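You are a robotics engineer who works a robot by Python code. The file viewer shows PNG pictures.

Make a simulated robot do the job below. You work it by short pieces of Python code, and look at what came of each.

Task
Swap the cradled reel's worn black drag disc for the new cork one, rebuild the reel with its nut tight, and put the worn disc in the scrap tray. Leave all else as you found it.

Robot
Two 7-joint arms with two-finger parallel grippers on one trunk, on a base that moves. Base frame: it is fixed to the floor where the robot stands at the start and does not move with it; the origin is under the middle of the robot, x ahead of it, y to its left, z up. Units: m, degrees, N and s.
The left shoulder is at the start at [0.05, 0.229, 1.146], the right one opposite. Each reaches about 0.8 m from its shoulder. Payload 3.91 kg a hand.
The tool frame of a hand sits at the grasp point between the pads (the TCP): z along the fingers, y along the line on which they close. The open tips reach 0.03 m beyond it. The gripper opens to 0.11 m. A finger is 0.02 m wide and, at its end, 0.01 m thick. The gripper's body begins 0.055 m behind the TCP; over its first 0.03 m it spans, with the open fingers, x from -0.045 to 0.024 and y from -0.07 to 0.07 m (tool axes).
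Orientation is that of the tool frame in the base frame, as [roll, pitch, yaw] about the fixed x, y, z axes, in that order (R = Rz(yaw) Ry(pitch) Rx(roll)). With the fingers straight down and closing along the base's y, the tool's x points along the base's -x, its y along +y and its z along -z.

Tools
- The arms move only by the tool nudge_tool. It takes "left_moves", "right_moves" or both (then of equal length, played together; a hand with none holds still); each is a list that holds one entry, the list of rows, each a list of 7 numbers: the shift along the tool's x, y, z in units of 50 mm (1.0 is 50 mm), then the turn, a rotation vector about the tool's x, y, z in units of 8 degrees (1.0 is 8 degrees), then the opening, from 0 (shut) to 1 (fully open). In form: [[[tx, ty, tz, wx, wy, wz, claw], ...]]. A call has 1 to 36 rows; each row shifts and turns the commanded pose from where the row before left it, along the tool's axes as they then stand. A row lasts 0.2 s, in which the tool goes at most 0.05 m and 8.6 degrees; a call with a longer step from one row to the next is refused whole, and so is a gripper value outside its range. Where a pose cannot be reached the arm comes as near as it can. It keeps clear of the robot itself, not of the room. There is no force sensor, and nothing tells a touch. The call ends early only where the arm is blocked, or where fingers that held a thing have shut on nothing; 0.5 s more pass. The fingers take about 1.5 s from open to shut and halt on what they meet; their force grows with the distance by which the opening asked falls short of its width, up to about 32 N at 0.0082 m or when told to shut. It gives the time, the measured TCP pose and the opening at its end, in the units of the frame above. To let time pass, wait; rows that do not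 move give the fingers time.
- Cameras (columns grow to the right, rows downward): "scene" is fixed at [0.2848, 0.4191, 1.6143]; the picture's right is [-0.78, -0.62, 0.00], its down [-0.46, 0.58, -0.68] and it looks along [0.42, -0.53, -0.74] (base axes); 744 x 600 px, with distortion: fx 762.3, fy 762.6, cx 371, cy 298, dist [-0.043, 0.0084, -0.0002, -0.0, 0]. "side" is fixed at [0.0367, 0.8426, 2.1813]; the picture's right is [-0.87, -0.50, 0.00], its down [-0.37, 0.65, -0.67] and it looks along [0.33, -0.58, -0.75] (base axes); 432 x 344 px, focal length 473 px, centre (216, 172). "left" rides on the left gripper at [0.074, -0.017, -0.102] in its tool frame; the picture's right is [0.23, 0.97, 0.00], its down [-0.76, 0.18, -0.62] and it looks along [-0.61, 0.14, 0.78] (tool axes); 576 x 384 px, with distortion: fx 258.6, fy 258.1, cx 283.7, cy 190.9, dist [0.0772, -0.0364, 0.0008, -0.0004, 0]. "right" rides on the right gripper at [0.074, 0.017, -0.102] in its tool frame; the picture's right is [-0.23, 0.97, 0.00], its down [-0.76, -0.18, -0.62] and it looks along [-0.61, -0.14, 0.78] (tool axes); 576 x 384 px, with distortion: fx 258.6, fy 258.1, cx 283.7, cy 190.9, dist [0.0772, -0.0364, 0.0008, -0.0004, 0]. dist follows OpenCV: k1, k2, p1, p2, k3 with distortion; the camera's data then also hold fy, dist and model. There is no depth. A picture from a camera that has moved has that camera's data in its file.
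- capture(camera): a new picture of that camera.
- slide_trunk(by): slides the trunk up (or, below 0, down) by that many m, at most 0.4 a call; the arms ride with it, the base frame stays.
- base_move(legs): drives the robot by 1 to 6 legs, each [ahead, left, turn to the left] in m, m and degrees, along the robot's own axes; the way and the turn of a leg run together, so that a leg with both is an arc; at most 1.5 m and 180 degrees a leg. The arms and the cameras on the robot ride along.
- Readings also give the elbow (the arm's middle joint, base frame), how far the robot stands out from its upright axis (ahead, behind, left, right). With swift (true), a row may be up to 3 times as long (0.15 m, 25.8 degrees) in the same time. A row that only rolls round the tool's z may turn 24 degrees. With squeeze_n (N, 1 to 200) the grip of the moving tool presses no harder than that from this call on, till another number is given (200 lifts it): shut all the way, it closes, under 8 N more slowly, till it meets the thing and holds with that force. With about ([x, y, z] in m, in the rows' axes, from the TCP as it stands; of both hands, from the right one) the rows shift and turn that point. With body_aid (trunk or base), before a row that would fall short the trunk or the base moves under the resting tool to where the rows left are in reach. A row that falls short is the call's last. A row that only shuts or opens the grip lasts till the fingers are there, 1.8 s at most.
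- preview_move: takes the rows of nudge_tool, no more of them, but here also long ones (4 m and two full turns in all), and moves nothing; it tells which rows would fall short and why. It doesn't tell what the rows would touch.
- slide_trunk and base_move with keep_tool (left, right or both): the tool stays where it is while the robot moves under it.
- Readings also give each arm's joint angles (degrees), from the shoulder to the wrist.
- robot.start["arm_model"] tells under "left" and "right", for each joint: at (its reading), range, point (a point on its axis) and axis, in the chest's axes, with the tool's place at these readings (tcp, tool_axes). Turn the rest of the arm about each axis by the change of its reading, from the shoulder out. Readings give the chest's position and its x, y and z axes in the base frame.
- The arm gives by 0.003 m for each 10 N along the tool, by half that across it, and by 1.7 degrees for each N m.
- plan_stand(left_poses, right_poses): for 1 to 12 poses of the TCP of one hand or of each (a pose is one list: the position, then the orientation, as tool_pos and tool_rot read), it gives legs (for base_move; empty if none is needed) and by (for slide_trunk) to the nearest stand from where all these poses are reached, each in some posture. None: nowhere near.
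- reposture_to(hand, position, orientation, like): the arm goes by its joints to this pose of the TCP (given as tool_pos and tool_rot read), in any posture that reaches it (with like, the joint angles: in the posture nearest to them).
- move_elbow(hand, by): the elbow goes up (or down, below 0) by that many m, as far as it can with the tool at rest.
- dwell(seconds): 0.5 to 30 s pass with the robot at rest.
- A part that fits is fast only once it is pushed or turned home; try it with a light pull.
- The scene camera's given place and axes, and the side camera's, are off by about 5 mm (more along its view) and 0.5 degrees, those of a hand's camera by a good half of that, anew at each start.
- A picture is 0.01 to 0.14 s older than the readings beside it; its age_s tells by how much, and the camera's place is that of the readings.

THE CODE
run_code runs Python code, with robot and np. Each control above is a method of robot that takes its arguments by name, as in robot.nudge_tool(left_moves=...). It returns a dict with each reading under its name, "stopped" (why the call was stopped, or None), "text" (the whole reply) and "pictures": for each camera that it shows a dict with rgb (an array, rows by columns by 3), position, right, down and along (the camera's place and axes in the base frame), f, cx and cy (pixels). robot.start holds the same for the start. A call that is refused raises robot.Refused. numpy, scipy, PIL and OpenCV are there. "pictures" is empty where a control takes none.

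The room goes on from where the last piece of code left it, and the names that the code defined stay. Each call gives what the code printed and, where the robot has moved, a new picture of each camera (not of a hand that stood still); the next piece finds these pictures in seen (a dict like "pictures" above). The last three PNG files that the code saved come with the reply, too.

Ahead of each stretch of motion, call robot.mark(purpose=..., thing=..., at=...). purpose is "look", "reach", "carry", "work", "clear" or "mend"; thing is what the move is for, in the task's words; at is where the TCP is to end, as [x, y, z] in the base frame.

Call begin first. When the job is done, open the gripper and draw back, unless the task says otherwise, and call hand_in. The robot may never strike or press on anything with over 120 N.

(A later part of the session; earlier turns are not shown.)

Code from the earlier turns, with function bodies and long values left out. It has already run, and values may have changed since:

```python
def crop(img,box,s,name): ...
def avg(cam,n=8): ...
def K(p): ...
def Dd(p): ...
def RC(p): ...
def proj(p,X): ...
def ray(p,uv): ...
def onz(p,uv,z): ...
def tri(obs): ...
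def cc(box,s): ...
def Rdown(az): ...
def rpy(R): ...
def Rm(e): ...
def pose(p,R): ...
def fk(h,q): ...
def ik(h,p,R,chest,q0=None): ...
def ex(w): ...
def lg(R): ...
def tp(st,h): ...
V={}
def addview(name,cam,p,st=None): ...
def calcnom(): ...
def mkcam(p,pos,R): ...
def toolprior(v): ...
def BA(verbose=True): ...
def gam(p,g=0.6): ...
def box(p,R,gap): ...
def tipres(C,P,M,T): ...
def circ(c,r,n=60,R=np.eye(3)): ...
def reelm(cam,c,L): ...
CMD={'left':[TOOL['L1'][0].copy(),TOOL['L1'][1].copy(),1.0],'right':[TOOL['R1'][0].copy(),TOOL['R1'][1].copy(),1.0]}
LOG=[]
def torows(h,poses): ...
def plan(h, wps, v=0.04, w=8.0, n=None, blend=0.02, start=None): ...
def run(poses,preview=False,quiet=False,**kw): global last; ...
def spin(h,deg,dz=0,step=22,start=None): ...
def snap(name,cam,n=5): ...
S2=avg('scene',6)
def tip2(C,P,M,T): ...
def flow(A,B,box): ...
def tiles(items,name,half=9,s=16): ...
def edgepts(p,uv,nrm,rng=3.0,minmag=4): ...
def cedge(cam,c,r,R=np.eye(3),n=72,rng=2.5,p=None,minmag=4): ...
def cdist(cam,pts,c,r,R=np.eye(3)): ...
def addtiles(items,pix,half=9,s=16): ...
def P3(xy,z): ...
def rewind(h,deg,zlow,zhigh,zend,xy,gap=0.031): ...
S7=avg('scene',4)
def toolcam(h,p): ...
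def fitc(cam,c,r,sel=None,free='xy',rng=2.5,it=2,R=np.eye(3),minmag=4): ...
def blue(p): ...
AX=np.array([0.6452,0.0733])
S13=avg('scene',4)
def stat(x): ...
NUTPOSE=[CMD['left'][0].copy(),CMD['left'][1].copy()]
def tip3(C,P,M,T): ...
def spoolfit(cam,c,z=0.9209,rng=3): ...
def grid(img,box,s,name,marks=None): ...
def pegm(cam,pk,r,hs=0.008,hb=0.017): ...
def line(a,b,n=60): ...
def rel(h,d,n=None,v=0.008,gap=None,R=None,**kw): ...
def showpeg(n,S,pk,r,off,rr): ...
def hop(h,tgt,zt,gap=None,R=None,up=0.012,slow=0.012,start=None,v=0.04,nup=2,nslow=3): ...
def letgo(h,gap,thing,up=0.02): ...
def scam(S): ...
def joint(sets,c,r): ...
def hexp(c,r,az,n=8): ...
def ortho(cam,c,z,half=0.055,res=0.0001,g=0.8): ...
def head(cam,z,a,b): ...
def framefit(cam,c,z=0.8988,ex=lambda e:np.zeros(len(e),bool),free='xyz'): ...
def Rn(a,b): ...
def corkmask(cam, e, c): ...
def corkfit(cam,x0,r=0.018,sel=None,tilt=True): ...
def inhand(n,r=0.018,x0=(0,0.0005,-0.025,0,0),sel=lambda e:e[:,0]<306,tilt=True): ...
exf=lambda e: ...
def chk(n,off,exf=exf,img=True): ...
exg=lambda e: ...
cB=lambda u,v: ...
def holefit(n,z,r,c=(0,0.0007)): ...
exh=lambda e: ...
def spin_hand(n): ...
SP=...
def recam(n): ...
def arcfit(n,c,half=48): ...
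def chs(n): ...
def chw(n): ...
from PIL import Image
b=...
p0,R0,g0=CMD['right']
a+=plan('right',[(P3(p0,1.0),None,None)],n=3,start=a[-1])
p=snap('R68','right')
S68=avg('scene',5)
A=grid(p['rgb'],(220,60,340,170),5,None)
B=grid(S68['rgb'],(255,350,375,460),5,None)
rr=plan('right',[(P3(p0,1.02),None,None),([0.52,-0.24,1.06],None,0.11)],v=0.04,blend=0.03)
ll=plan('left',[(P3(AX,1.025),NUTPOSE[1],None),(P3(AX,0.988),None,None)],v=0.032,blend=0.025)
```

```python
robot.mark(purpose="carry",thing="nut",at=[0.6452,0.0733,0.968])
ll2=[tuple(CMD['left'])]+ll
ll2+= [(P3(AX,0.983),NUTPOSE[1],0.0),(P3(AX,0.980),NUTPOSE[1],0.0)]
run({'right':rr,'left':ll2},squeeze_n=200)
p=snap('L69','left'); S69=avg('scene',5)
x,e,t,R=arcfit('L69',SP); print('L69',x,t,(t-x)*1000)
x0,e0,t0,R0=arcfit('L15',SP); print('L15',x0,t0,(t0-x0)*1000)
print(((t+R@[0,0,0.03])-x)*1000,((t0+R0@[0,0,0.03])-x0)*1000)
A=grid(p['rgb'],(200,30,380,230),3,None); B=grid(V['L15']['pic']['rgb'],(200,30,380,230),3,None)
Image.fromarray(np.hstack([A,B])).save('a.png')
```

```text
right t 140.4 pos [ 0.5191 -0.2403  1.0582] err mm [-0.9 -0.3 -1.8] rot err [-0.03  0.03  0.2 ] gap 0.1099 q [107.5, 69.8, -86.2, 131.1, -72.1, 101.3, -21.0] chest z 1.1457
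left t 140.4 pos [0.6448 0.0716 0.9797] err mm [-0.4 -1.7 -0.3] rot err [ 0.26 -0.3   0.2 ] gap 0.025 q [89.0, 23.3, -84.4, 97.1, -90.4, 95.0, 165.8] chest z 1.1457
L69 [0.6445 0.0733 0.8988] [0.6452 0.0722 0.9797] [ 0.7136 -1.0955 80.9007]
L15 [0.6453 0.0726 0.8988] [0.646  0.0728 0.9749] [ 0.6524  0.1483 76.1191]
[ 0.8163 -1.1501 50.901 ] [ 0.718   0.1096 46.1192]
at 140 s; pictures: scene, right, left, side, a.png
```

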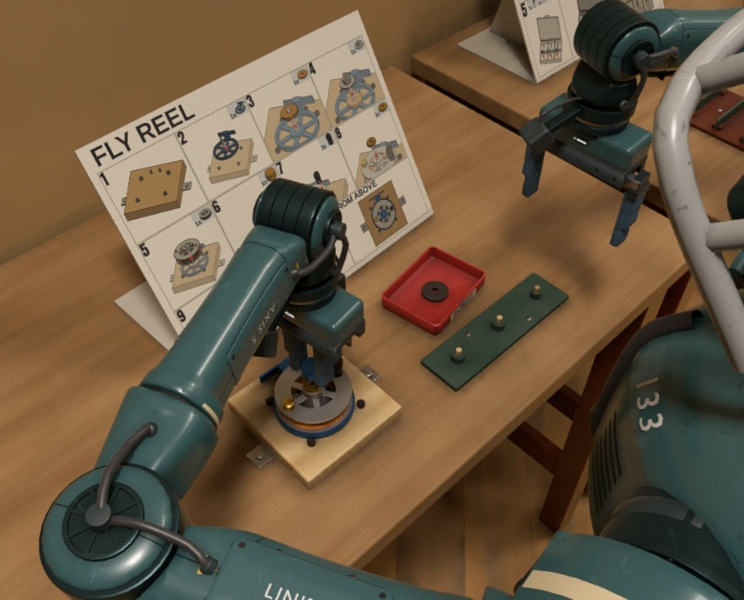

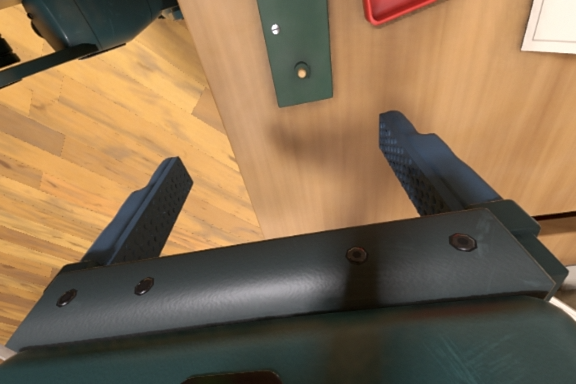

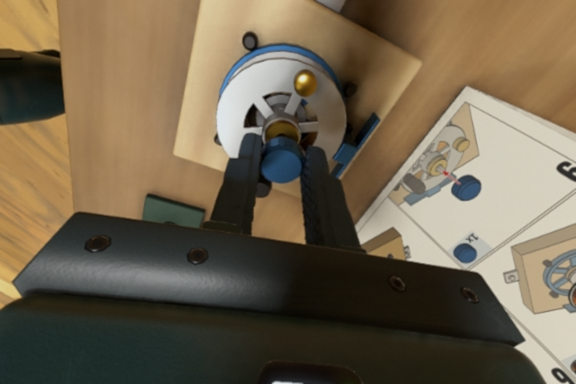

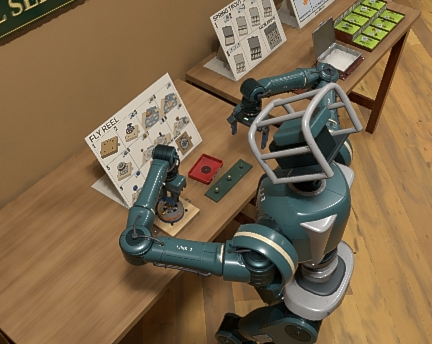

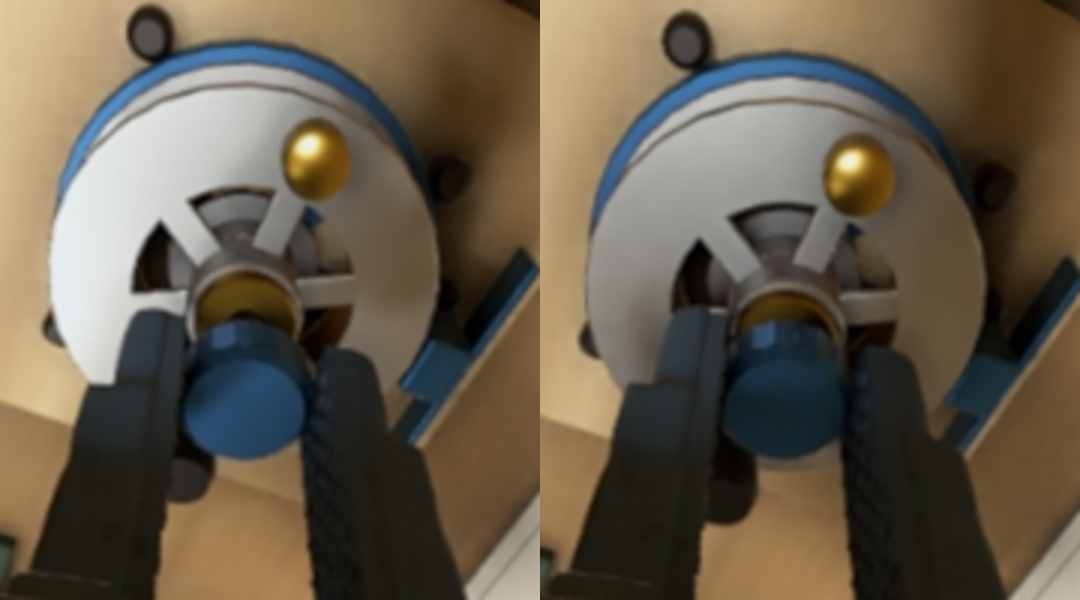

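```python
print(V['L15']['st']['left_joint angles'])
def chn(n):
    x,e,t,R=arcfit(n,SP); d=((t+R@[0,0,0.03])-x)*1000-[0.72,0.11,0]; print(n,'frame',x.round(4),'nut-frame',d.round(2)); return d
rel('left',[0,1.0,-3.5],n=2)
p=snap('L70','left'); chn('L70')
for k in V:
    if k.startswith('L') and k not in('L69','L70'):
        try:
            st=V[k]['st']; print(k, st['left_joint angles'][-1], np.round(tp(st,'left')[0],4), st['left_finger_gap'], end=' '); chn(k)
        except Exception as ex_: print('x',ex_)
```

```text
[82.0, 22.4, -76.6, 97.2, -96.2, 100.9, 165.6]
left t 141.1 pos [0.6453 0.0732 0.9769] err mm [ 0.1 -1.1  0.4] rot err [ 0.26 -0.3   0.2 ] gap 0.025 q [88.7, 23.5, -84.6, 97.3, -90.7, 94.8, 165.9] chest z 1.1457
L70 frame [0.6447 0.0738 0.8988] nut-frame [-0.36 -0.5  47.87]
L0 -92.9 [0.3247 0.1362 1.1223] 0.1101 L0 frame [0.6418 0.0719 0.8988] nut-frame [-317.6    64.23  194.2 ]
L1 -92.9 [0.5237 0.1582 1.1226] 0.1101 L1 frame [0.6481 0.0716 0.8988] nut-frame [-124.88   85.75  193.78]
L2 -158.5 [0.6469 0.0728 0.9885] 0.0346 L2 frame [0.6455 0.0725 0.8988] nut-frame [ 1.13 -0.26 59.16]
L3 -158.4 [0.6454 0.0722 0.9641] 0.0247 L3 frame [0.6453 0.0716 0.8988] nut-frame [-0.47 -0.64 35.6 ]
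L4 21.3 [0.6461 0.0729 0.9649] 0.0235 L4 frame [0.6461 0.0731 0.8988] nut-frame [-0.94 -0.42 35.9 ]
L5 165.2 [0.646  0.073  0.9654] 0.0235 L5 frame [0.646  0.0719 0.8988] nut-frame [-0.66  0.5  36.58]
L6 165.1 [0.6466 0.073  0.9676] 0.0235 L6 frame [0.6462 0.0715 0.8988] nut-frame [-0.6   0.78 38.02]
L7 -158.8 [0.645  0.0729 0.9644] 0.0242 L7 frame [0.6457 0.072  0.8988] nut-frame [-1.6   0.87 36.17]
L8 165.5 [0.646 0.073 0.966] 0.0241 L8 frame [0.646  0.0709 0.8988] nut-frame [-0.32  1.17 37.16]
L9 165.4 [0.6451 0.0728 0.9667] 0.0241 L9 frame [0.6452 0.0712 0.8988] nut-frame [-0.62  1.31 38.02]
L10 -158.4 [0.6455 0.0728 0.9666] 0.0247 L10 frame [0.6449 0.0712 0.8988] nut-frame [-1.7   0.92 37.64]
L11 165.2 [0.6454 0.0739 0.9686] 0.0247 L11 frame [0.6452 0.0713 0.8988] nut-frame [-0.65  1.68 40.73]
L12 165.1 [0.645  0.0735 0.9717] 0.0247 L12 frame [0.6448 0.0712 0.8988] nut-frame [-0.75  2.05 42.9 ]
L13 -158.6 [0.6453 0.0723 0.9681] 0.025 L13 frame [0.6459 0.0718 0.8988] nut-frame [-1.55  0.73 38.99]
L14 21.6 [0.6458 0.073  0.9707] 0.025 L14 frame [0.6457 0.0736 0.8988] nut-frame [-0.86 -1.01 42.22]
L15 165.6 [0.6455 0.073  0.9757] 0.025 L15 frame [0.6453 0.0726 0.8988] nut-frame [-0.   -0.   46.12]
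at 141 s; pictures: scene, left, side
```

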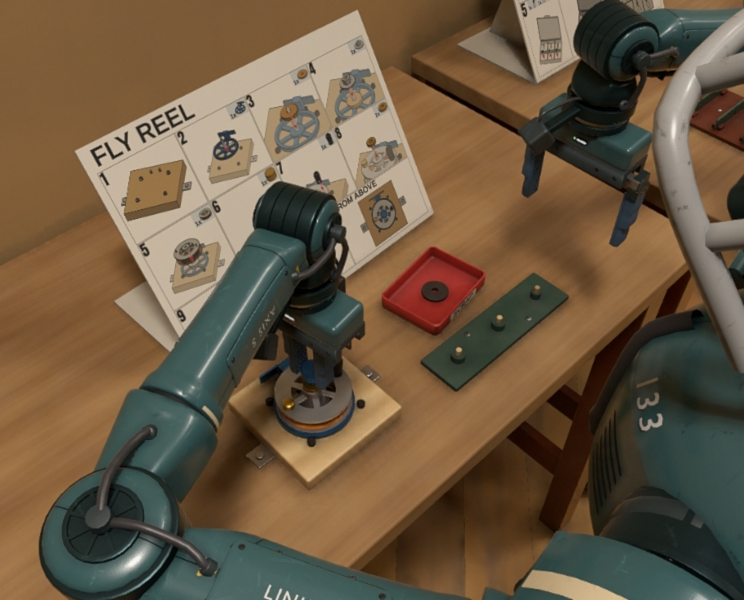

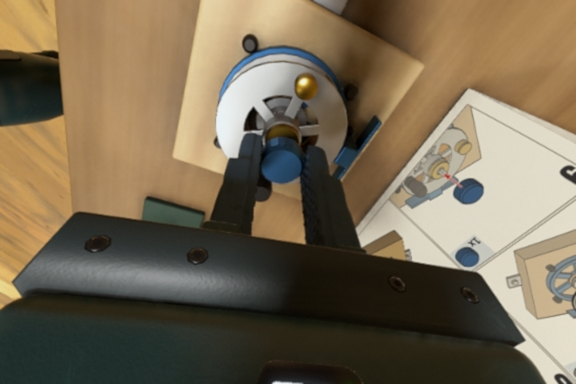

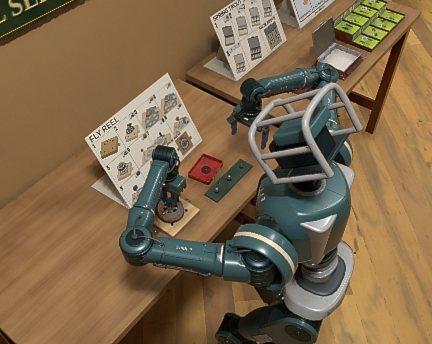

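```python
A=grid(gam(V['L70']['pic'],0.6),(245,105,325,195),7,None); B=grid(gam(V['L3']['pic'],0.6),(245,105,325,195),7,None)
Image.fromarray(np.hstack([A,B])).save('a.png')
A=grid(gam(V['L13']['pic'],0.6),(245,105,325,195),7,None); B=grid(gam(V['L15']['pic'],0.6),(245,105,325,195),7,None)
Image.fromarray(np.hstack([A,B])).save('b.png')
```

```text
at 141 s; pictures: a.png, b.png
```

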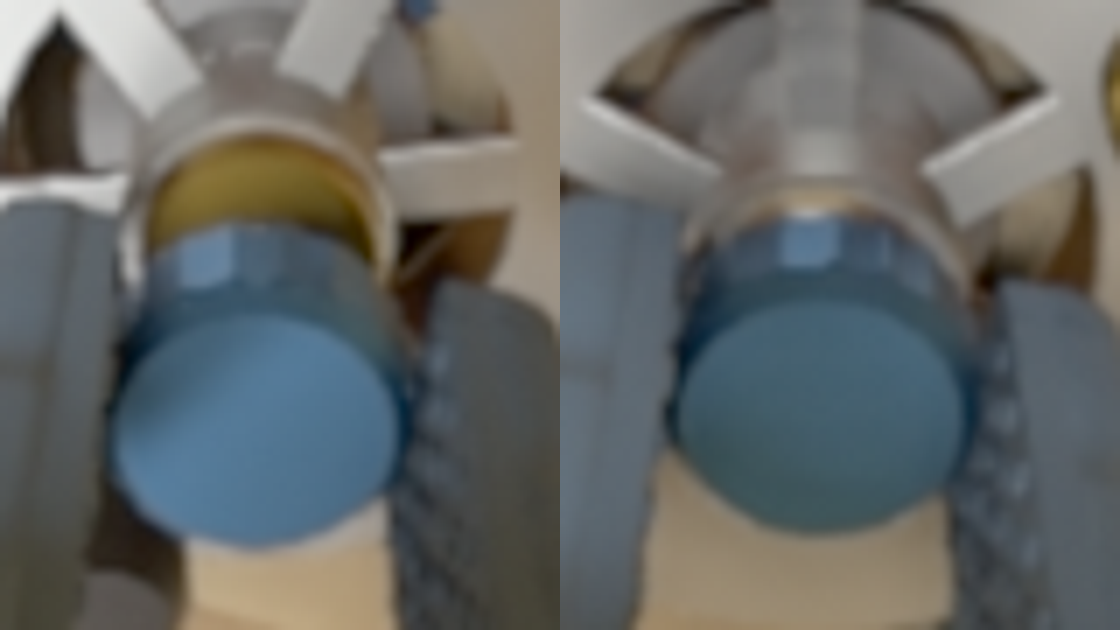

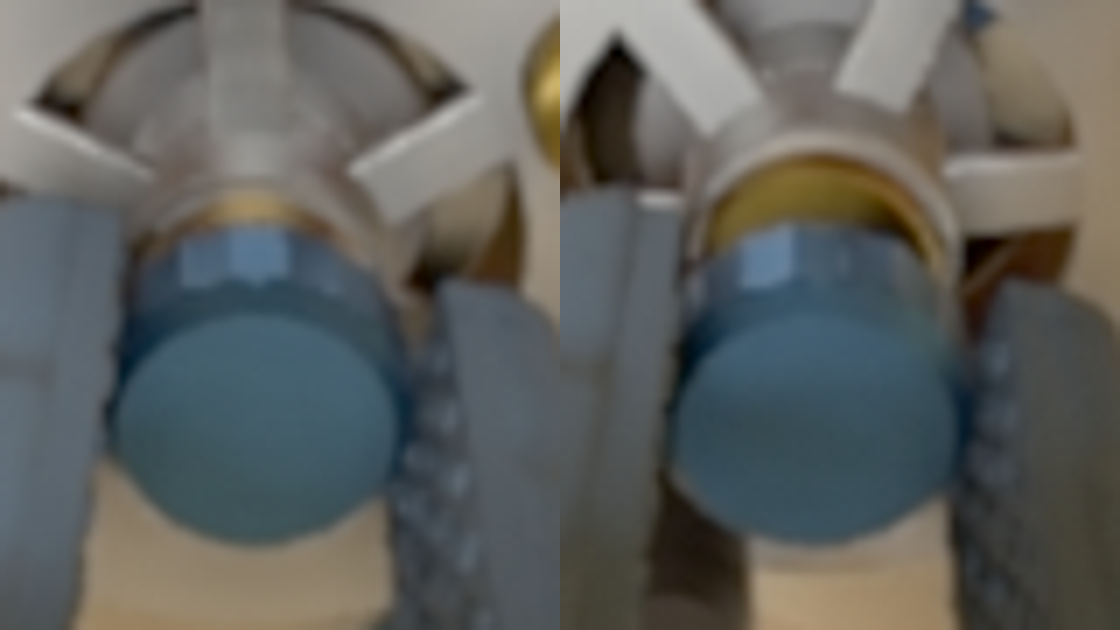

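```python
rel('left',[0.1,0.4,-5],n=4)
p=snap('L71','left'); chn('L71'); print(flow(V['L70']['pic'],p,(262,135,304,185)))
A=grid(gam(V['L70']['pic'],0.6),(245,105,325,195),7,None); B=grid(gam(p,0.6),(245,105,325,195),7,None)
Image.fromarray(np.hstack([A,B])).save('a.png')
```

```text
left t 142.3 pos [0.6457 0.0749 0.9736] err mm [0.4 0.2 2.1] rot err [ 0.26 -0.3   0.2 ] gap 0.025 q [88.3, 23.7, -84.8, 97.3, -91.1, 94.5, 165.7] chest z 1.1457
L71 frame [0.6449 0.0736 0.8988] nut-frame [ 0.13  0.62 44.96]
[-0.47  0.28  0.89]
at 142 s; pictures: scene, left, side, a.png
```

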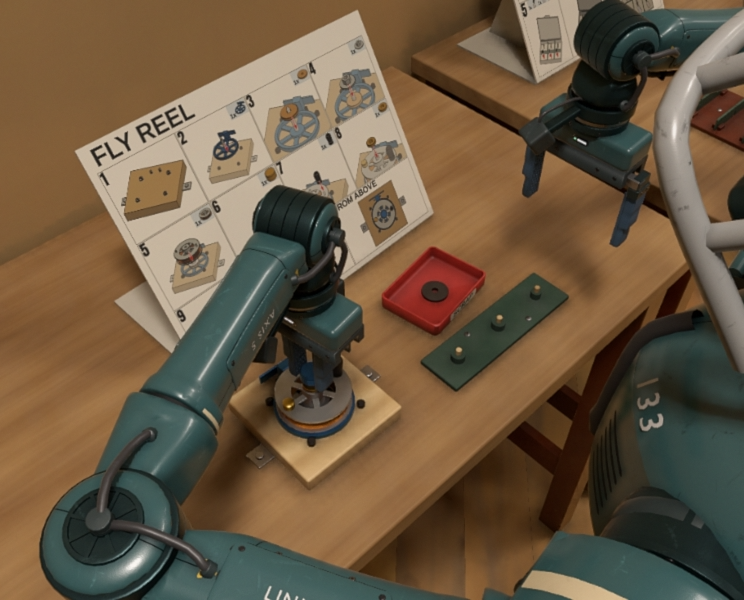

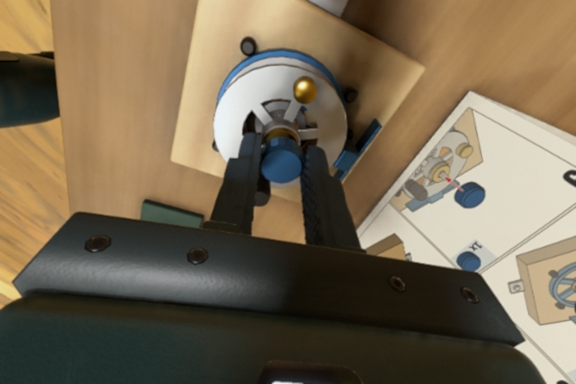

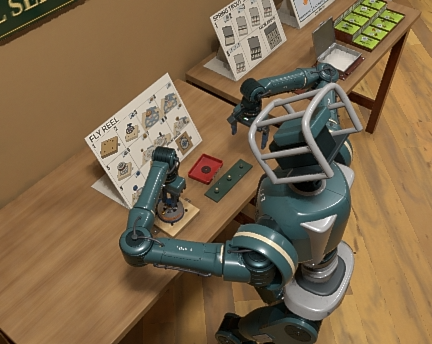

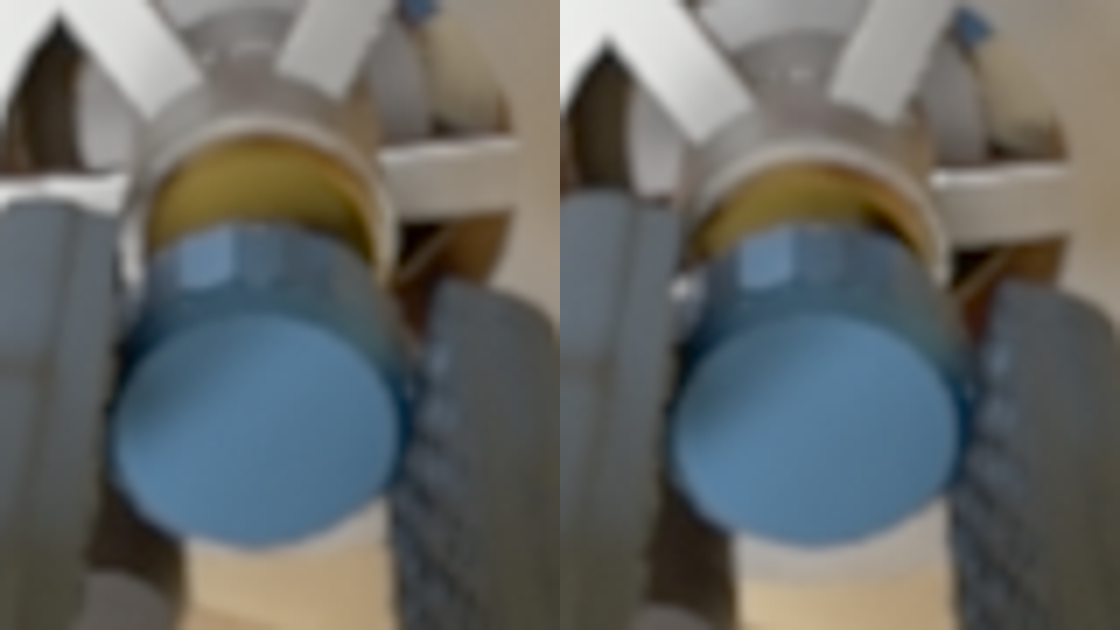

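```python
rel('left',[-0.4,-0.5,-2],n=3)
p=snap('L72','left'); chn('L72'); print(flow(V['L70']['pic'],p,(262,135,304,185)))
A=grid(gam(V['L71']['pic'],0.6),(245,105,325,195),7,None); B=grid(gam(p,0.6),(245,105,325,195),7,None)
Image.fromarray(np.hstack([A,B])).save('a.png')
```

```text
left t 143.2 pos [0.6458 0.0747 0.9685] err mm [ 0.9  0.5 -1. ] rot err [ 0.26 -0.3   0.2 ] gap 0.025 q [88.0, 23.7, -85.1, 97.4, -91.4, 94.1, 165.7] chest z 1.1457
L72 frame [0.6452 0.0725 0.8988] nut-frame [-0.22  1.21 39.81]
[-0.19  0.26  0.87]
at 143 s; pictures: scene, left, side, a.png
```

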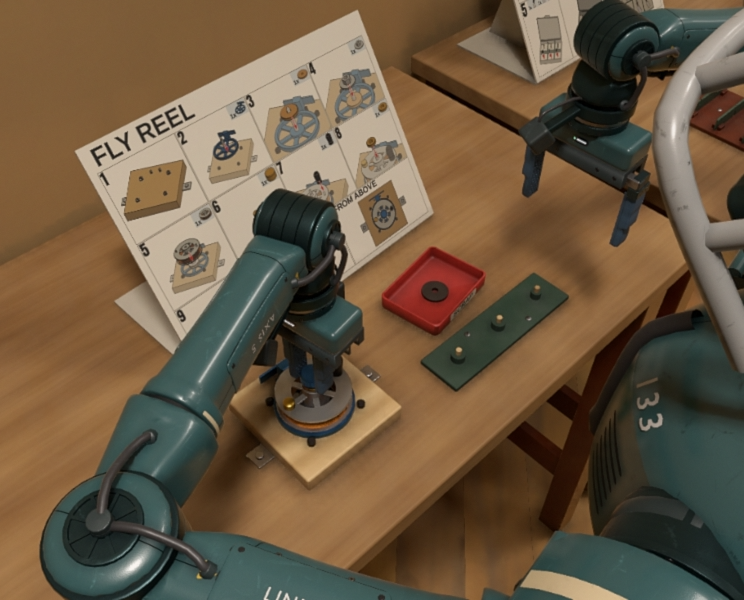

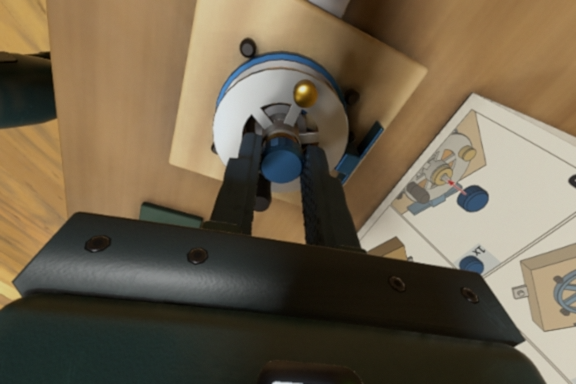

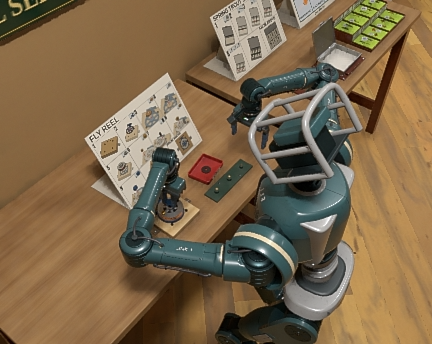

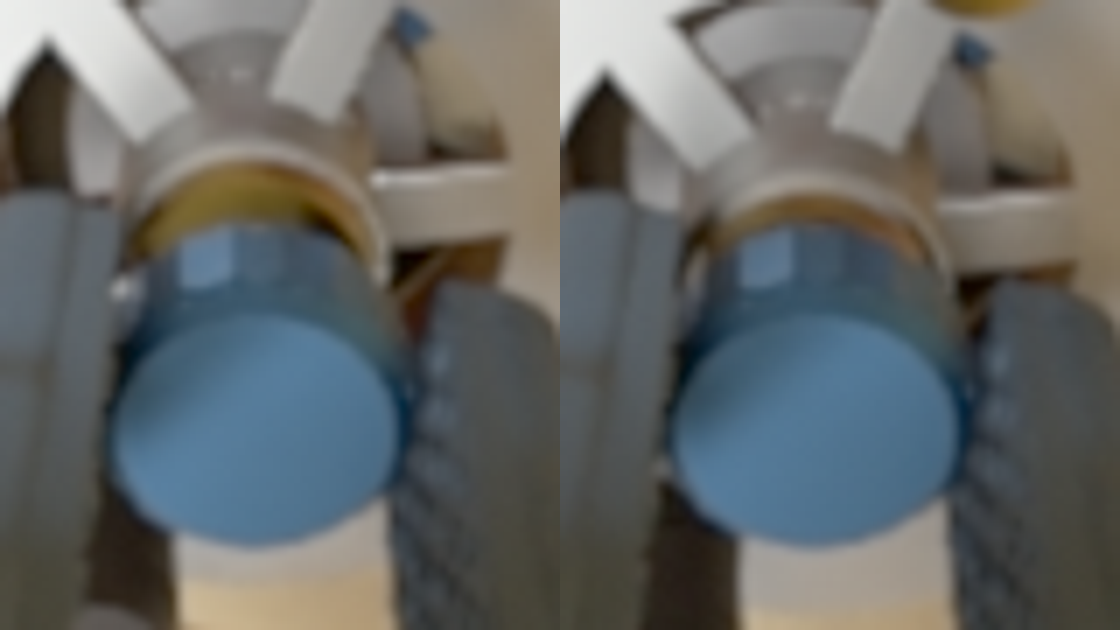

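```python
robot.mark(purpose="work",thing="nut",at=[0.6452,0.0733,0.9655])
def screw(deg,z0,z1,ecc=0.0,ax=None,step=21):
    p,R,g=CMD['left']; ax=np.array(AX if ax is None else ax)[:2]
    n=int(np.ceil(abs(deg)/step)); out=[]
    for i in range(n):
        f=(i+1)/n; Q=R@ex([0,0,-np.radians(deg)*f])
        out.append((P3(ax+ecc*Q[:2,0],z0+(z1-z0)*f),Q,g))
    return out
pc,Rc,gc=CMD['left']
ax1=np.array([0.6450,0.0731])
ps=[(P3(ax1+0.001*Rc[:2,0],0.9672),Rc,gc)]+screw(-324,0.9668,0.9655,0.001,ax1)
run({'left':ps},preview=True)
run({'left':ps})
p=snap('L73','left'); chn('L73'); print(flow(V['L70']['pic'],p,(262,135,304,185)))
S73=avg('scene',5); stat(S73)
A=grid(gam(V['L3']['pic'],0.6),(245,105,325,195),7,None); B=grid(gam(p,0.6),(245,105,325,195),7,None)
Image.fromarray(np.hstack([A,B])).save('a.png')
```

```text
every row is in reach
left t 147.2 pos [0.645  0.0749 0.9681] err mm [0.6 1.  2.6] rot err [0.23 0.06 0.1 ] gap 0.025 q [88.3, 23.6, -86.1, 97.2, -91.0, 93.3, -158.5] chest z 1.146
L73 frame [0.6455 0.073  0.8988] nut-frame [-1.63  0.95 39.32]
[-0.84  2.39  0.38]
nut bottom 387.77 ring [-0.41 -0.11  0.99] foot [ 0.23 -0.96  0.99] weight [-0.69 -0.24  0.9 ] rel 388.31 388.01
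at 147 s; pictures: scene, left, side, a.png
```

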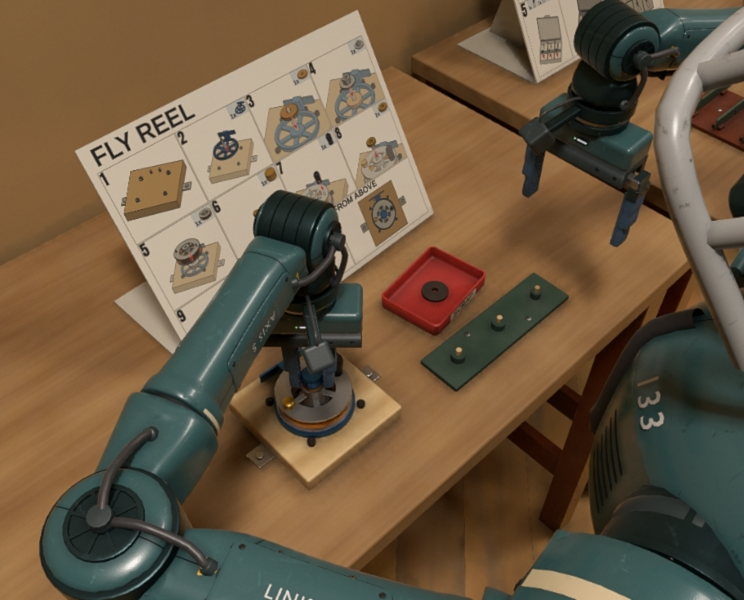

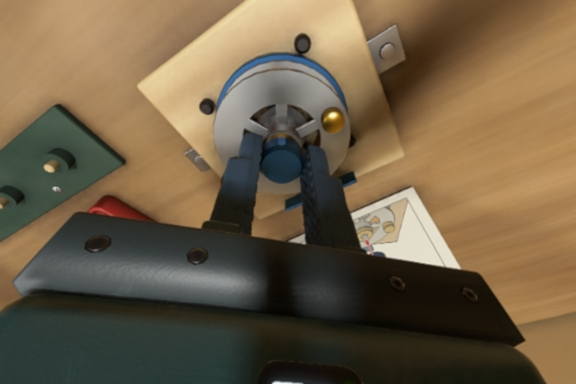

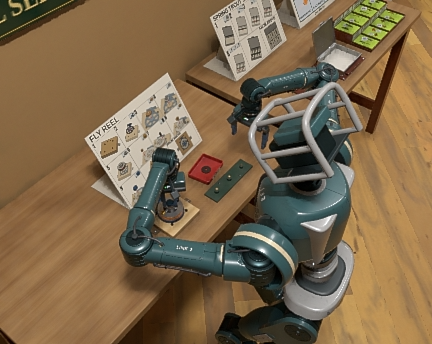

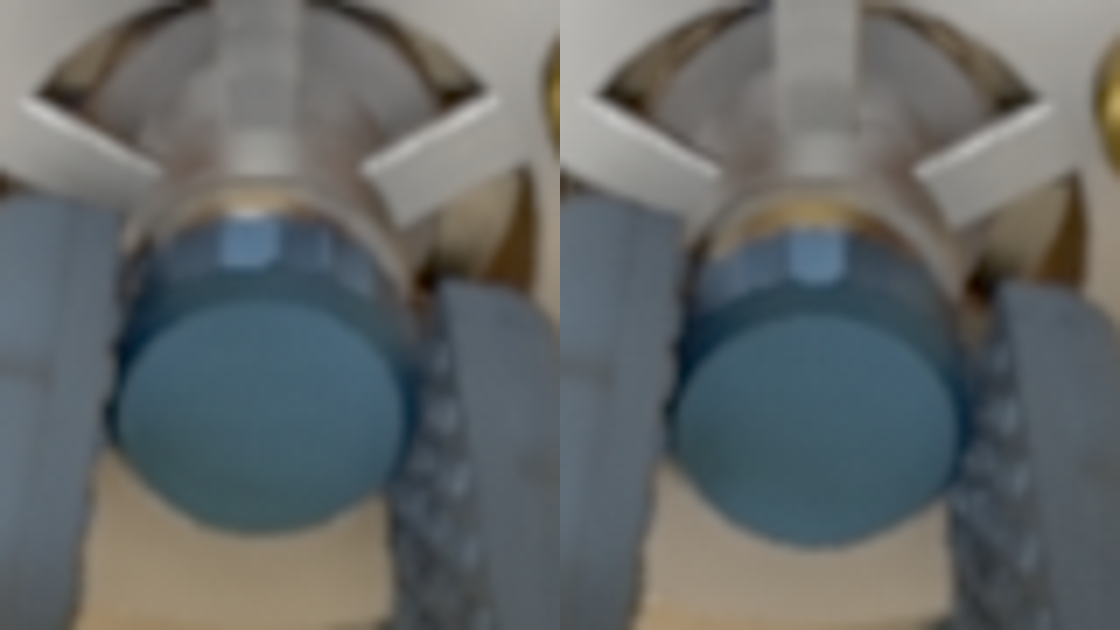

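```python
names=['L3','L7','L10','L13','L73']
ims=[grid(gam(V[k]['pic'],0.6),(262,105,304,190),7,None) for k in names]
Image.fromarray(np.hstack(ims)).save('a.png')
def nuth(k):
    f=V[k]['pic']['f32']
    col=f[:,279:285].mean(1)
    b=(col[:,2]-col[:,0])/(col.sum(1)+1e-6)
    def cross(a,y0,y1,lev):
        for y in range(y0,y1):
            if (a[y]-lev)*(a[y+1]-lev)<=0: return y+(lev-a[y])/(a[y+1]-a[y])
        return np.nan
    R_=col[:,0]
    far=cross(R_,174,190,(R_[174:177].mean()+R_[187:190].mean())/2)
    near=cross(b,133,142,0.03)
    sp=flow(V['L3']['pic'],V[k]['pic'],(246,105,320,130))
    print(k,'near',round(near,2),'far',round(far,2),'spool',sp,'far-spool',round(far-sp[1],2),'near-spool',round(near-sp[1],2))
for k in names: nuth(k)
for k in sorted([k for k in globals() if k[0]=='S' and k[1:].isdigit()],key=lambda s:int(s[1:])):
    if int(k[1:])<=15 or int(k[1:])>=73:
        try: print(k,end=' '); stat(globals()[k])
        except Exception as e_: print('x')
```

```text
L3 near 135.29 far 181.26 spool [0. 0. 1.] far-spool 181.26 near-spool 135.29
L7 near 138.47 far 184.17 spool [-1.42  2.5   0.96] far-spool 181.67 near-spool 135.97
L10 near 137.88 far 183.37 spool [-2.07  1.64  0.93] far-spool 181.73 near-spool 136.24
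L13 near 136.93 far 182.73 spool [-1.74  0.44  0.95] far-spool 182.29 near-spool 136.49
L73 near 137.42 far 183.04 spool [-0.12  0.52  0.91] far-spool 182.52 near-spool 136.9
S0 nut bottom 388.74 ring [-0.21  0.01  1.  ] foot [ 0.15 -1.05  0.87] weight [ 0.12 -0.1   0.94] rel 389.26 388.84
S1 x
S2 nut bottom 388.67 ring [0. 0. 1.] foot [0. 0. 1.] weight [0. 0. 1.] rel 388.67 388.67
S5 nut bottom 387.11 ring [-0.28 -0.86  0.99] foot [-1.17  0.36  0.98] weight [-0.29 -0.71  0.98] rel 387.36 387.82
S6 nut bottom 386.01 ring [-0.33 -1.56  0.98] foot [-1.28 -0.76  0.99] weight [-0.66 -1.61  0.98] rel 387.17 387.62
S7 nut bottom 387.39 ring [-0.22 -0.8   0.99] foot [-0.76 -0.26  0.99] weight [-0.24 -0.5   0.9 ] rel 387.92 387.89
S8 nut bottom 386.06 ring [ 0.41 -1.12  0.99] foot [-0.34  0.11  1.  ] weight [ 0.74 -0.87  0.97] rel 386.56 386.93
S9 nut bottom 386.09 ring [ 0.24 -1.29  0.98] foot [-0.76  0.17  0.97] weight [ 0.6  -1.21  0.97] rel 386.65 387.3
S10 nut bottom 386.68 ring [ 0.57 -0.6   0.99] foot [0.38 0.22 1.  ] weight [1.43 0.03 0.94] rel 386.87 386.65
S11 nut bottom 385.68 ring [ 0.38 -1.3   0.98] foot [-0.22 -0.23  0.99] weight [ 1.04 -1.07  0.97] rel 386.45 386.75
S12 nut bottom 384.58 ring [ 0.23 -2.4   0.96] foot [-0.65 -1.69  0.99] weight [ 0.66 -2.41  0.97] rel 386.62 386.99
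S13 nut bottom 386.49 ring [-0.11 -0.8   0.99] foot [-0.66 -0.06  1.  ] weight [ 0.31 -0.46  0.92] rel 386.92 386.95
S14 nut bottom 387.18 ring [-0.58  0.35  0.99] foot [-0.42 -0.28  0.99] weight [-1.28  0.19  0.92] rel 387.14 386.99
S15 nut bottom 383.77 ring [-0.22  0.24  1.  ] foot [-0.07  0.    0.99] weight [-0.75  0.02  0.97] rel 383.65 383.75
S73 nut bottom 387.77 ring [-0.41 -0.11  0.99] foot [ 0.23 -0.96  0.99] weight [-0.69 -0.24  0.9 ] rel 388.31 388.01
at 147 s; pictures: a.png
```

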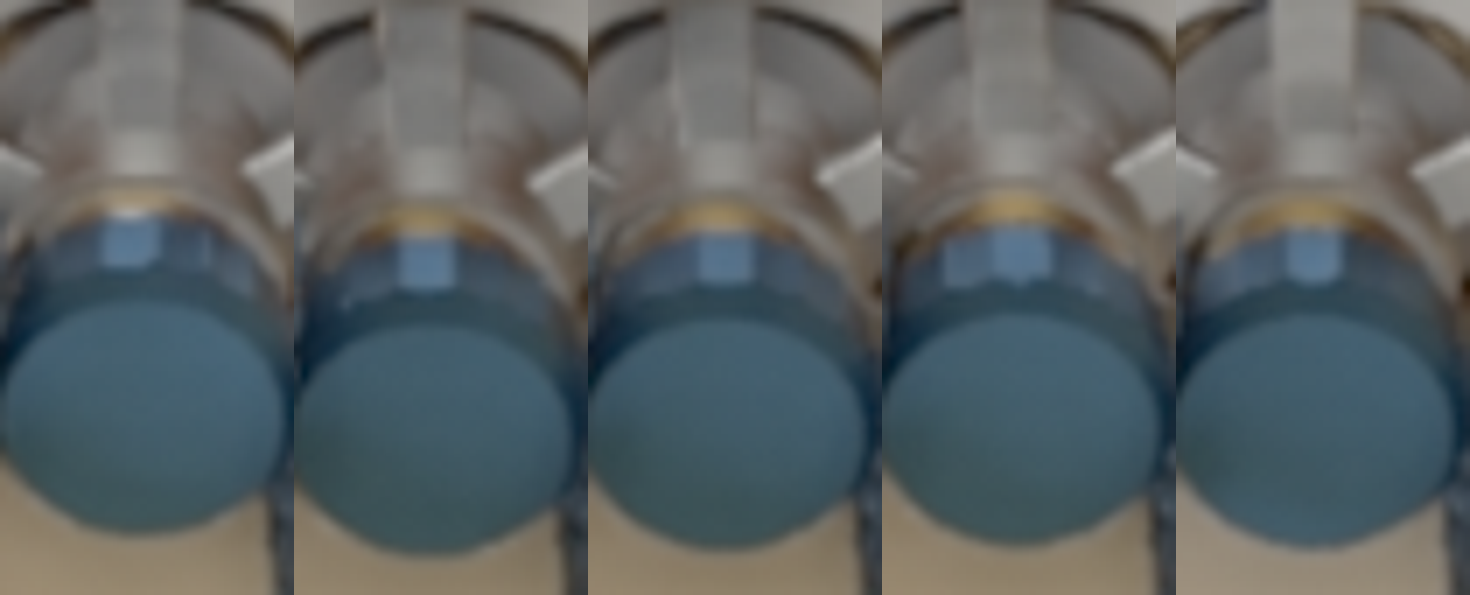

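```python
ims=[grid(gam(s,0.6),(292,362,332,408),8,None) for s in (S2,S7,S13,S73)]
Image.fromarray(np.hstack(ims)).save('a.png')
ims=[grid(gam(s,0.6),(250,350,375,455),5,None) for s in (S2,S73)]
Image.fromarray(np.hstack(ims)).save('b.png')
for h,c,Rc_,p_,R_,r_ in LOG:
    if h=='left' and abs(c[0]-0.645)<0.004 and c[2]<0.99: print(r_['time'],c.round(4),((p_-c)*1000).round(1),np.degrees(lg(R_@Rc_.T)).round(2),r_['left_finger_gap'],r_['left_joint angles'][-1])
```

```text
4.1 [0.6464 0.0729 0.988 ] [ 0.5 -0.1  0.5] [ 0.34 -0.11 -0.  ] 0.0346 -158.5
5.5 [0.6455 0.0729 0.9648] [-0.1 -0.7 -0.7] [-0.15 -0.11  0.1 ] 0.0247 -158.4
8.1 [0.6455 0.0729 0.9658] [ 0.6 -0.  -0.9] [ 0.07 -0.07 -0.1 ] 0.0235 21.3
9.9 [0.6455 0.0729 0.9668] [ 0.5  0.1 -1.4] [ 0.15 -0.11 -0.3 ] 0.0235 165.2
10.5 [0.6455 0.0729 0.9688] [ 1.1  0.1 -1.2] [ 0.15 -0.01 -0.4 ] 0.0235 165.1
15.3 [0.6453 0.0729 0.9658] [-0.3  0.  -1.4] [ 0.07 -0.07 -0.3 ] 0.0242 -158.8
19.2 [0.6453 0.0729 0.9673] [ 0.7  0.1 -1.3] [-0.05 -0.11  0.  ] 0.0241 165.5
19.8 [0.6453 0.0729 0.9693] [-0.2 -0.1 -2.6] [-0.05 -0.11 -0.1 ] 0.0241 165.4
24.5 [0.6453 0.0729 0.9672] [ 0.2 -0.1 -0.6] [0.17 0.14 0.1 ] 0.0247 -158.4
28.1 [0.6453 0.0729 0.9701] [ 0.1  1.  -1.5] [0.14 0.09 0.1 ] 0.0247 165.2
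28.8 [0.645  0.0739 0.9731] [-0.  -0.4 -1.4] [ 0.04  0.19 -0.1 ] 0.0247 165.1
33.7 [0.6452 0.0733 0.968 ] [ 0.1 -1.   0.1] [ 0.05 -0.21 -0.1 ] 0.025 -158.6
36.1 [0.6452 0.0733 0.9715] [ 0.6 -0.3 -0.8] [-0.01 -0.13  0.1 ] 0.025 21.6
38.0 [0.6452 0.0733 0.975 ] [ 0.3 -0.3  0.7] [ 0.25 -0.2   0.3 ] 0.025 165.6
140.4 [0.6452 0.0733 0.98  ] [-0.4 -1.7 -0.3] [ 0.26 -0.3   0.2 ] 0.025 165.8
141.1 [0.6452 0.0743 0.9765] [ 0.1 -1.1  0.4] [ 0.26 -0.3   0.2 ] 0.025 165.9
142.3 [0.6453 0.0747 0.9715] [0.4 0.2 2.1] [ 0.26 -0.3   0.2 ] 0.025 165.7
143.2 [0.6449 0.0742 0.9695] [ 0.9  0.5 -1. ] [ 0.26 -0.3   0.2 ] 0.025 165.7
147.2 [0.6444 0.0739 0.9655] [0.6 1.  2.6] [0.23 0.06 0.1 ] 0.025 -158.5
at 147 s; pictures: a.png, b.png
```

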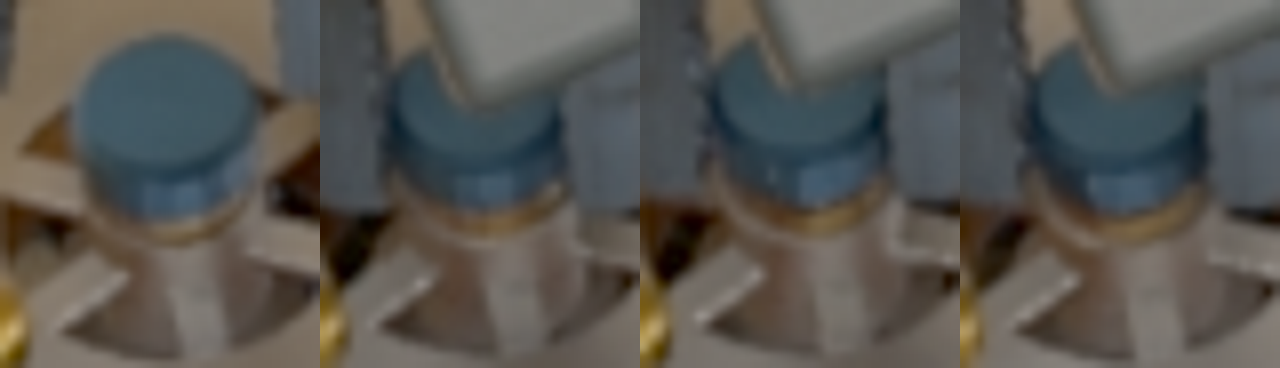

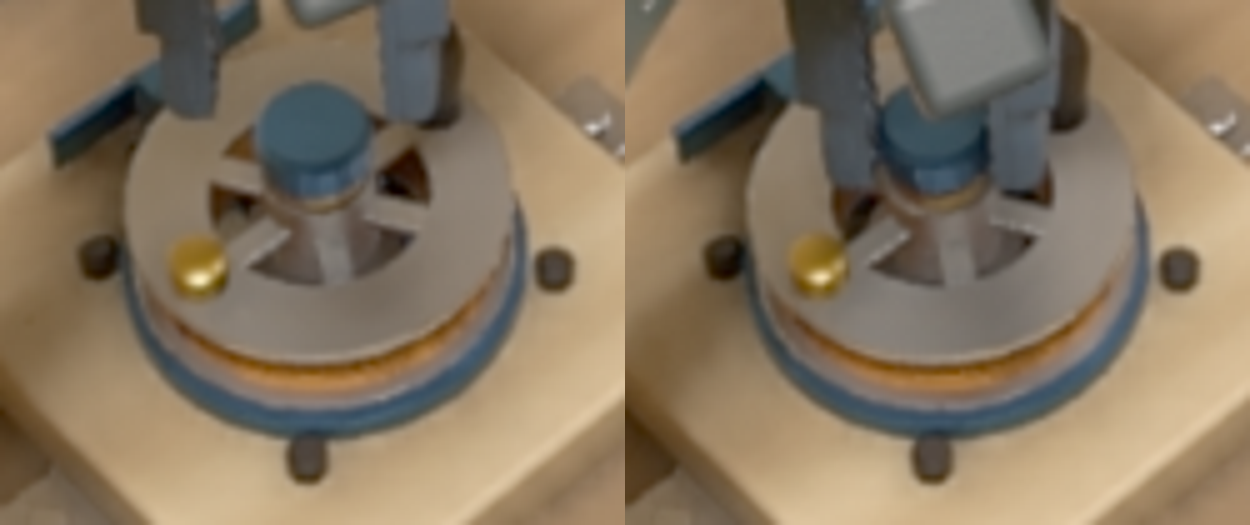

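```python
ax1=np.array([0.6450,0.0731])
robot.mark(purpose="reach",thing="nut",at=[0.645,0.0731,0.9665])
run({'left':rewind('left',324,0.9675,0.982,0.9668,ax1)})
p=snap('L74','left'); chn('L74'); S74=avg('scene',5); stat(S74)
A=grid(gam(V['L72']['pic'],0.6),(245,105,325,195),7,None); B=grid(gam(p,0.6),(245,105,325,195),7,None)
Image.fromarray(np.hstack([A,B])).save('a.png')
```

```text
left t 152.0 pos [0.6437 0.0728 0.9664] err mm [-1.3 -0.3 -0.4] rot err [ 0.15 -0.11  0.3 ] gap 0.0245 q [91.7, 23.5, -90.0, 97.2, -88.3, 90.3, 165.9] chest z 1.1438
L74 frame [0.6438 0.0726 0.8988] nut-frame [-0.54 -0.54 37.35]
nut bottom 388.09 ring [-0.19  0.26  0.99] foot [0.15 0.41 0.96] weight [0.08 0.17 0.98] rel 387.75 387.92
at 152 s; pictures: scene, left, side, a.png
```

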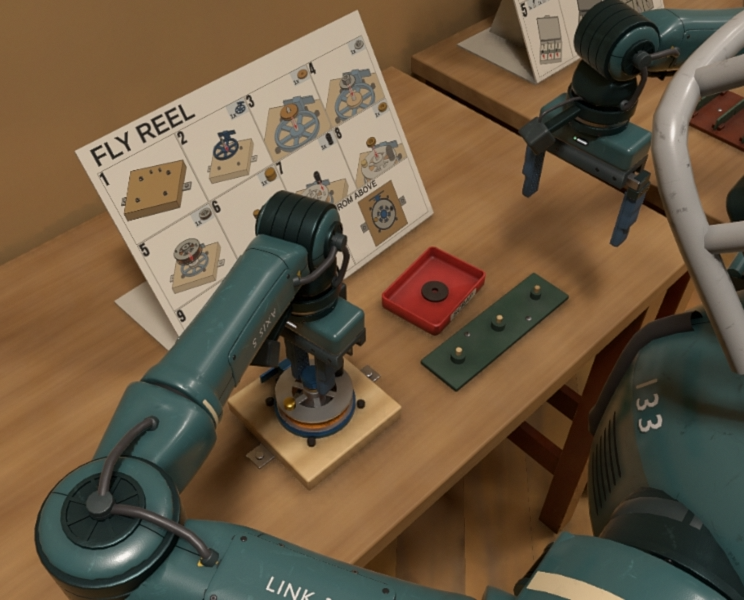

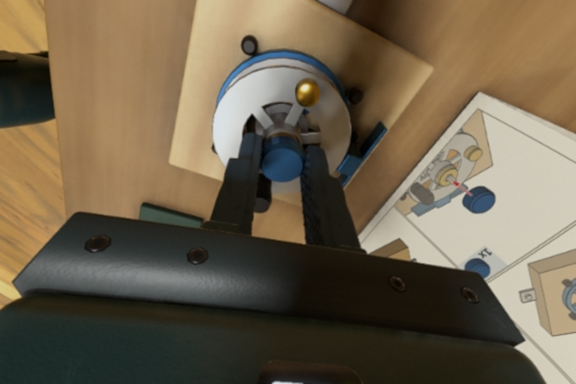

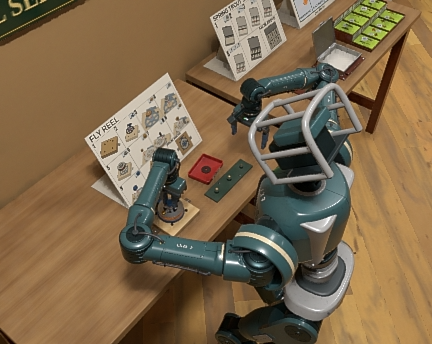

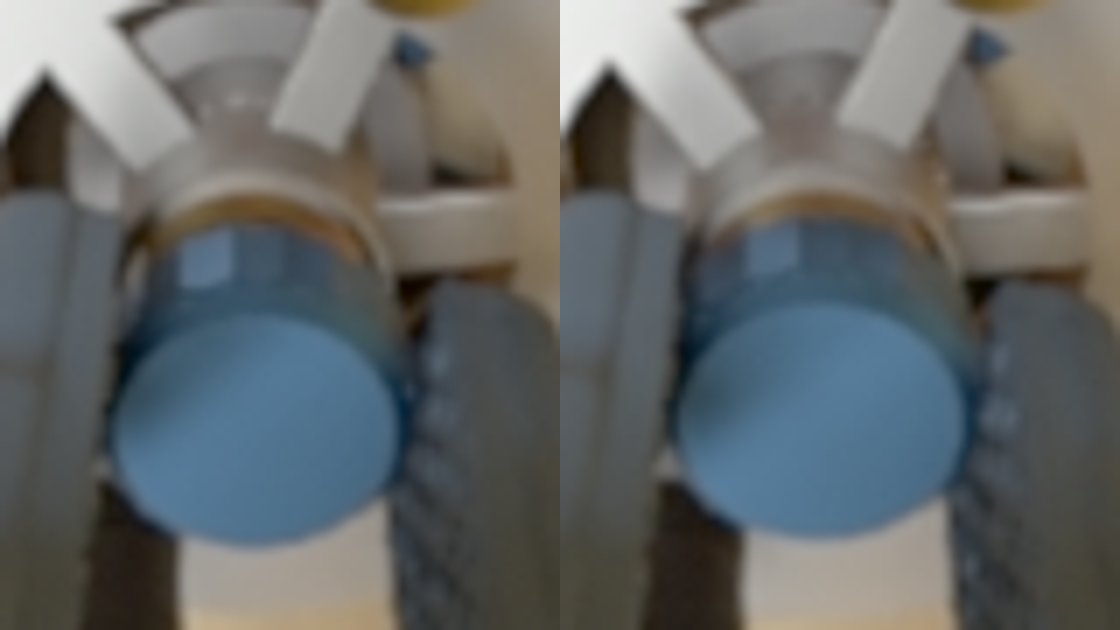

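```python
robot.mark(purpose="work",thing="nut",at=[0.645,0.0731,0.9640])
ax2=np.array([0.6449,0.0731])
run({'left':screw(-162,0.9655,0.9645,0.0,ax2)})
p=snap('L75','left'); chn('L75'); S75=avg('scene',5); stat(S75)
A=grid(gam(V['L74']['pic'],0.6),(245,105,325,195),7,None); B=grid(gam(p,0.6),(245,105,325,195),7,None)
Image.fromarray(np.hstack([A,B])).save('a.png')
```

```text
left t 154.0 pos [0.6467 0.0737 0.9652] err mm [1.8 0.6 0.7] rot err [ 0.29 -0.23 -0.2 ] gap 0.0245 q [90.2, 23.7, -88.7, 97.2, -89.6, 91.2, 3.3] chest z 1.1464
L75 frame [0.6462 0.0738 0.8988] nut-frame [-1.35  0.45 35.96]
nut bottom 388.04 ring [-0.64  0.02  0.99] foot [ 0.15 -1.    0.99] weight [-0.9  -0.22  0.92] rel 388.53 388.26
at 154 s; pictures: scene, left, side, a.png
```

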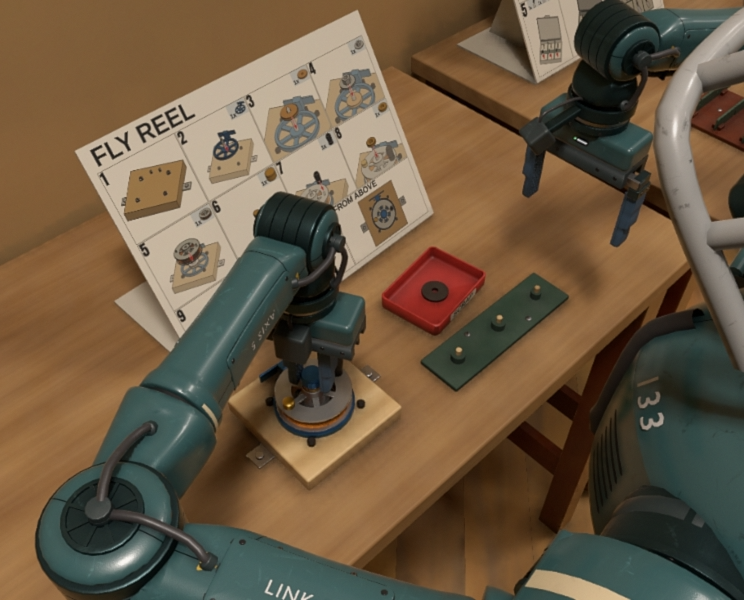

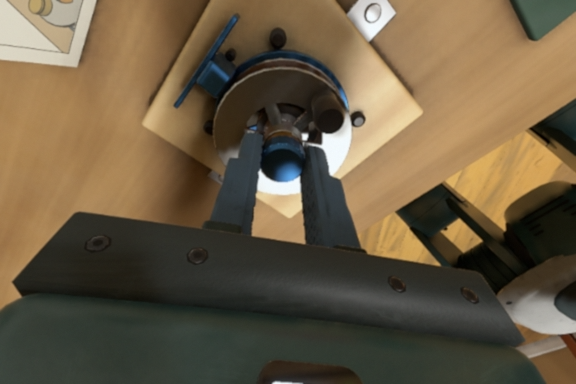

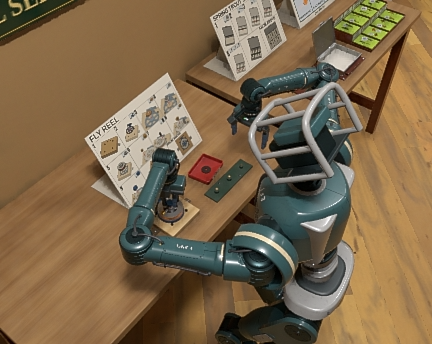

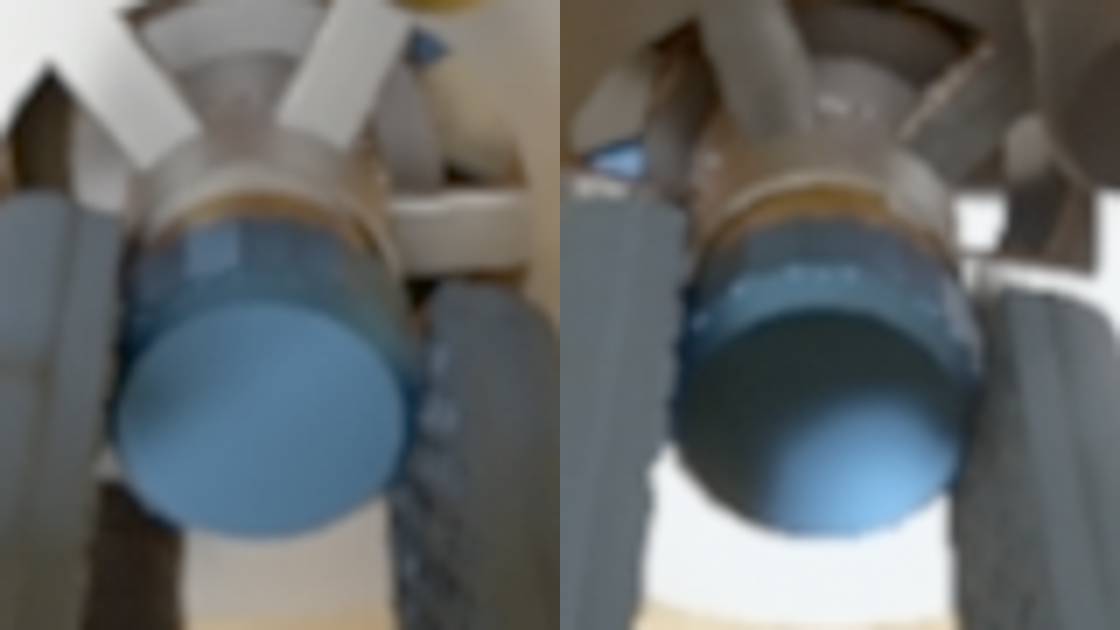

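```python
run({'left':screw(-162,0.9642,0.9634,0.0,ax2)})
p=snap('L76','left'); chn('L76'); S76=avg('scene',5); stat(S76); nuth('L76')
names=['L3','L7','L73','L76']
Image.fromarray(np.hstack([grid(gam(V[k]['pic'],0.6),(258,105,308,190),7,None) for k in names])).save('a.png')
Image.fromarray(np.hstack([grid(gam(s,0.6),(292,362,332,408),8,None) for s in (S2,S7,S73,S76)])).save('b.png')
```

```text
left t 156.1 pos [0.646  0.0719 0.9661] err mm [ 1.1 -1.2  2.7] rot err [ 0.05 -0.21 -0.4 ] gap 0.0245 q [90.0, 23.6, -88.5, 97.2, -89.8, 91.1, -158.9] chest z 1.1459
L76 frame [0.646  0.0725 0.8988] nut-frame [-0.55 -0.43 36.7 ]
nut bottom 388.04 ring [-0.57 -0.07  0.99] foot [ 0.21 -1.03  0.99] weight [-0.85 -0.24  0.89] rel 388.59 388.28
L76 near 135.82 far 181.7 spool [ 0.33 -0.83  0.92] far-spool 182.53 near-spool 136.65
at 156 s; pictures: scene, left, side, a.png, b.png
```

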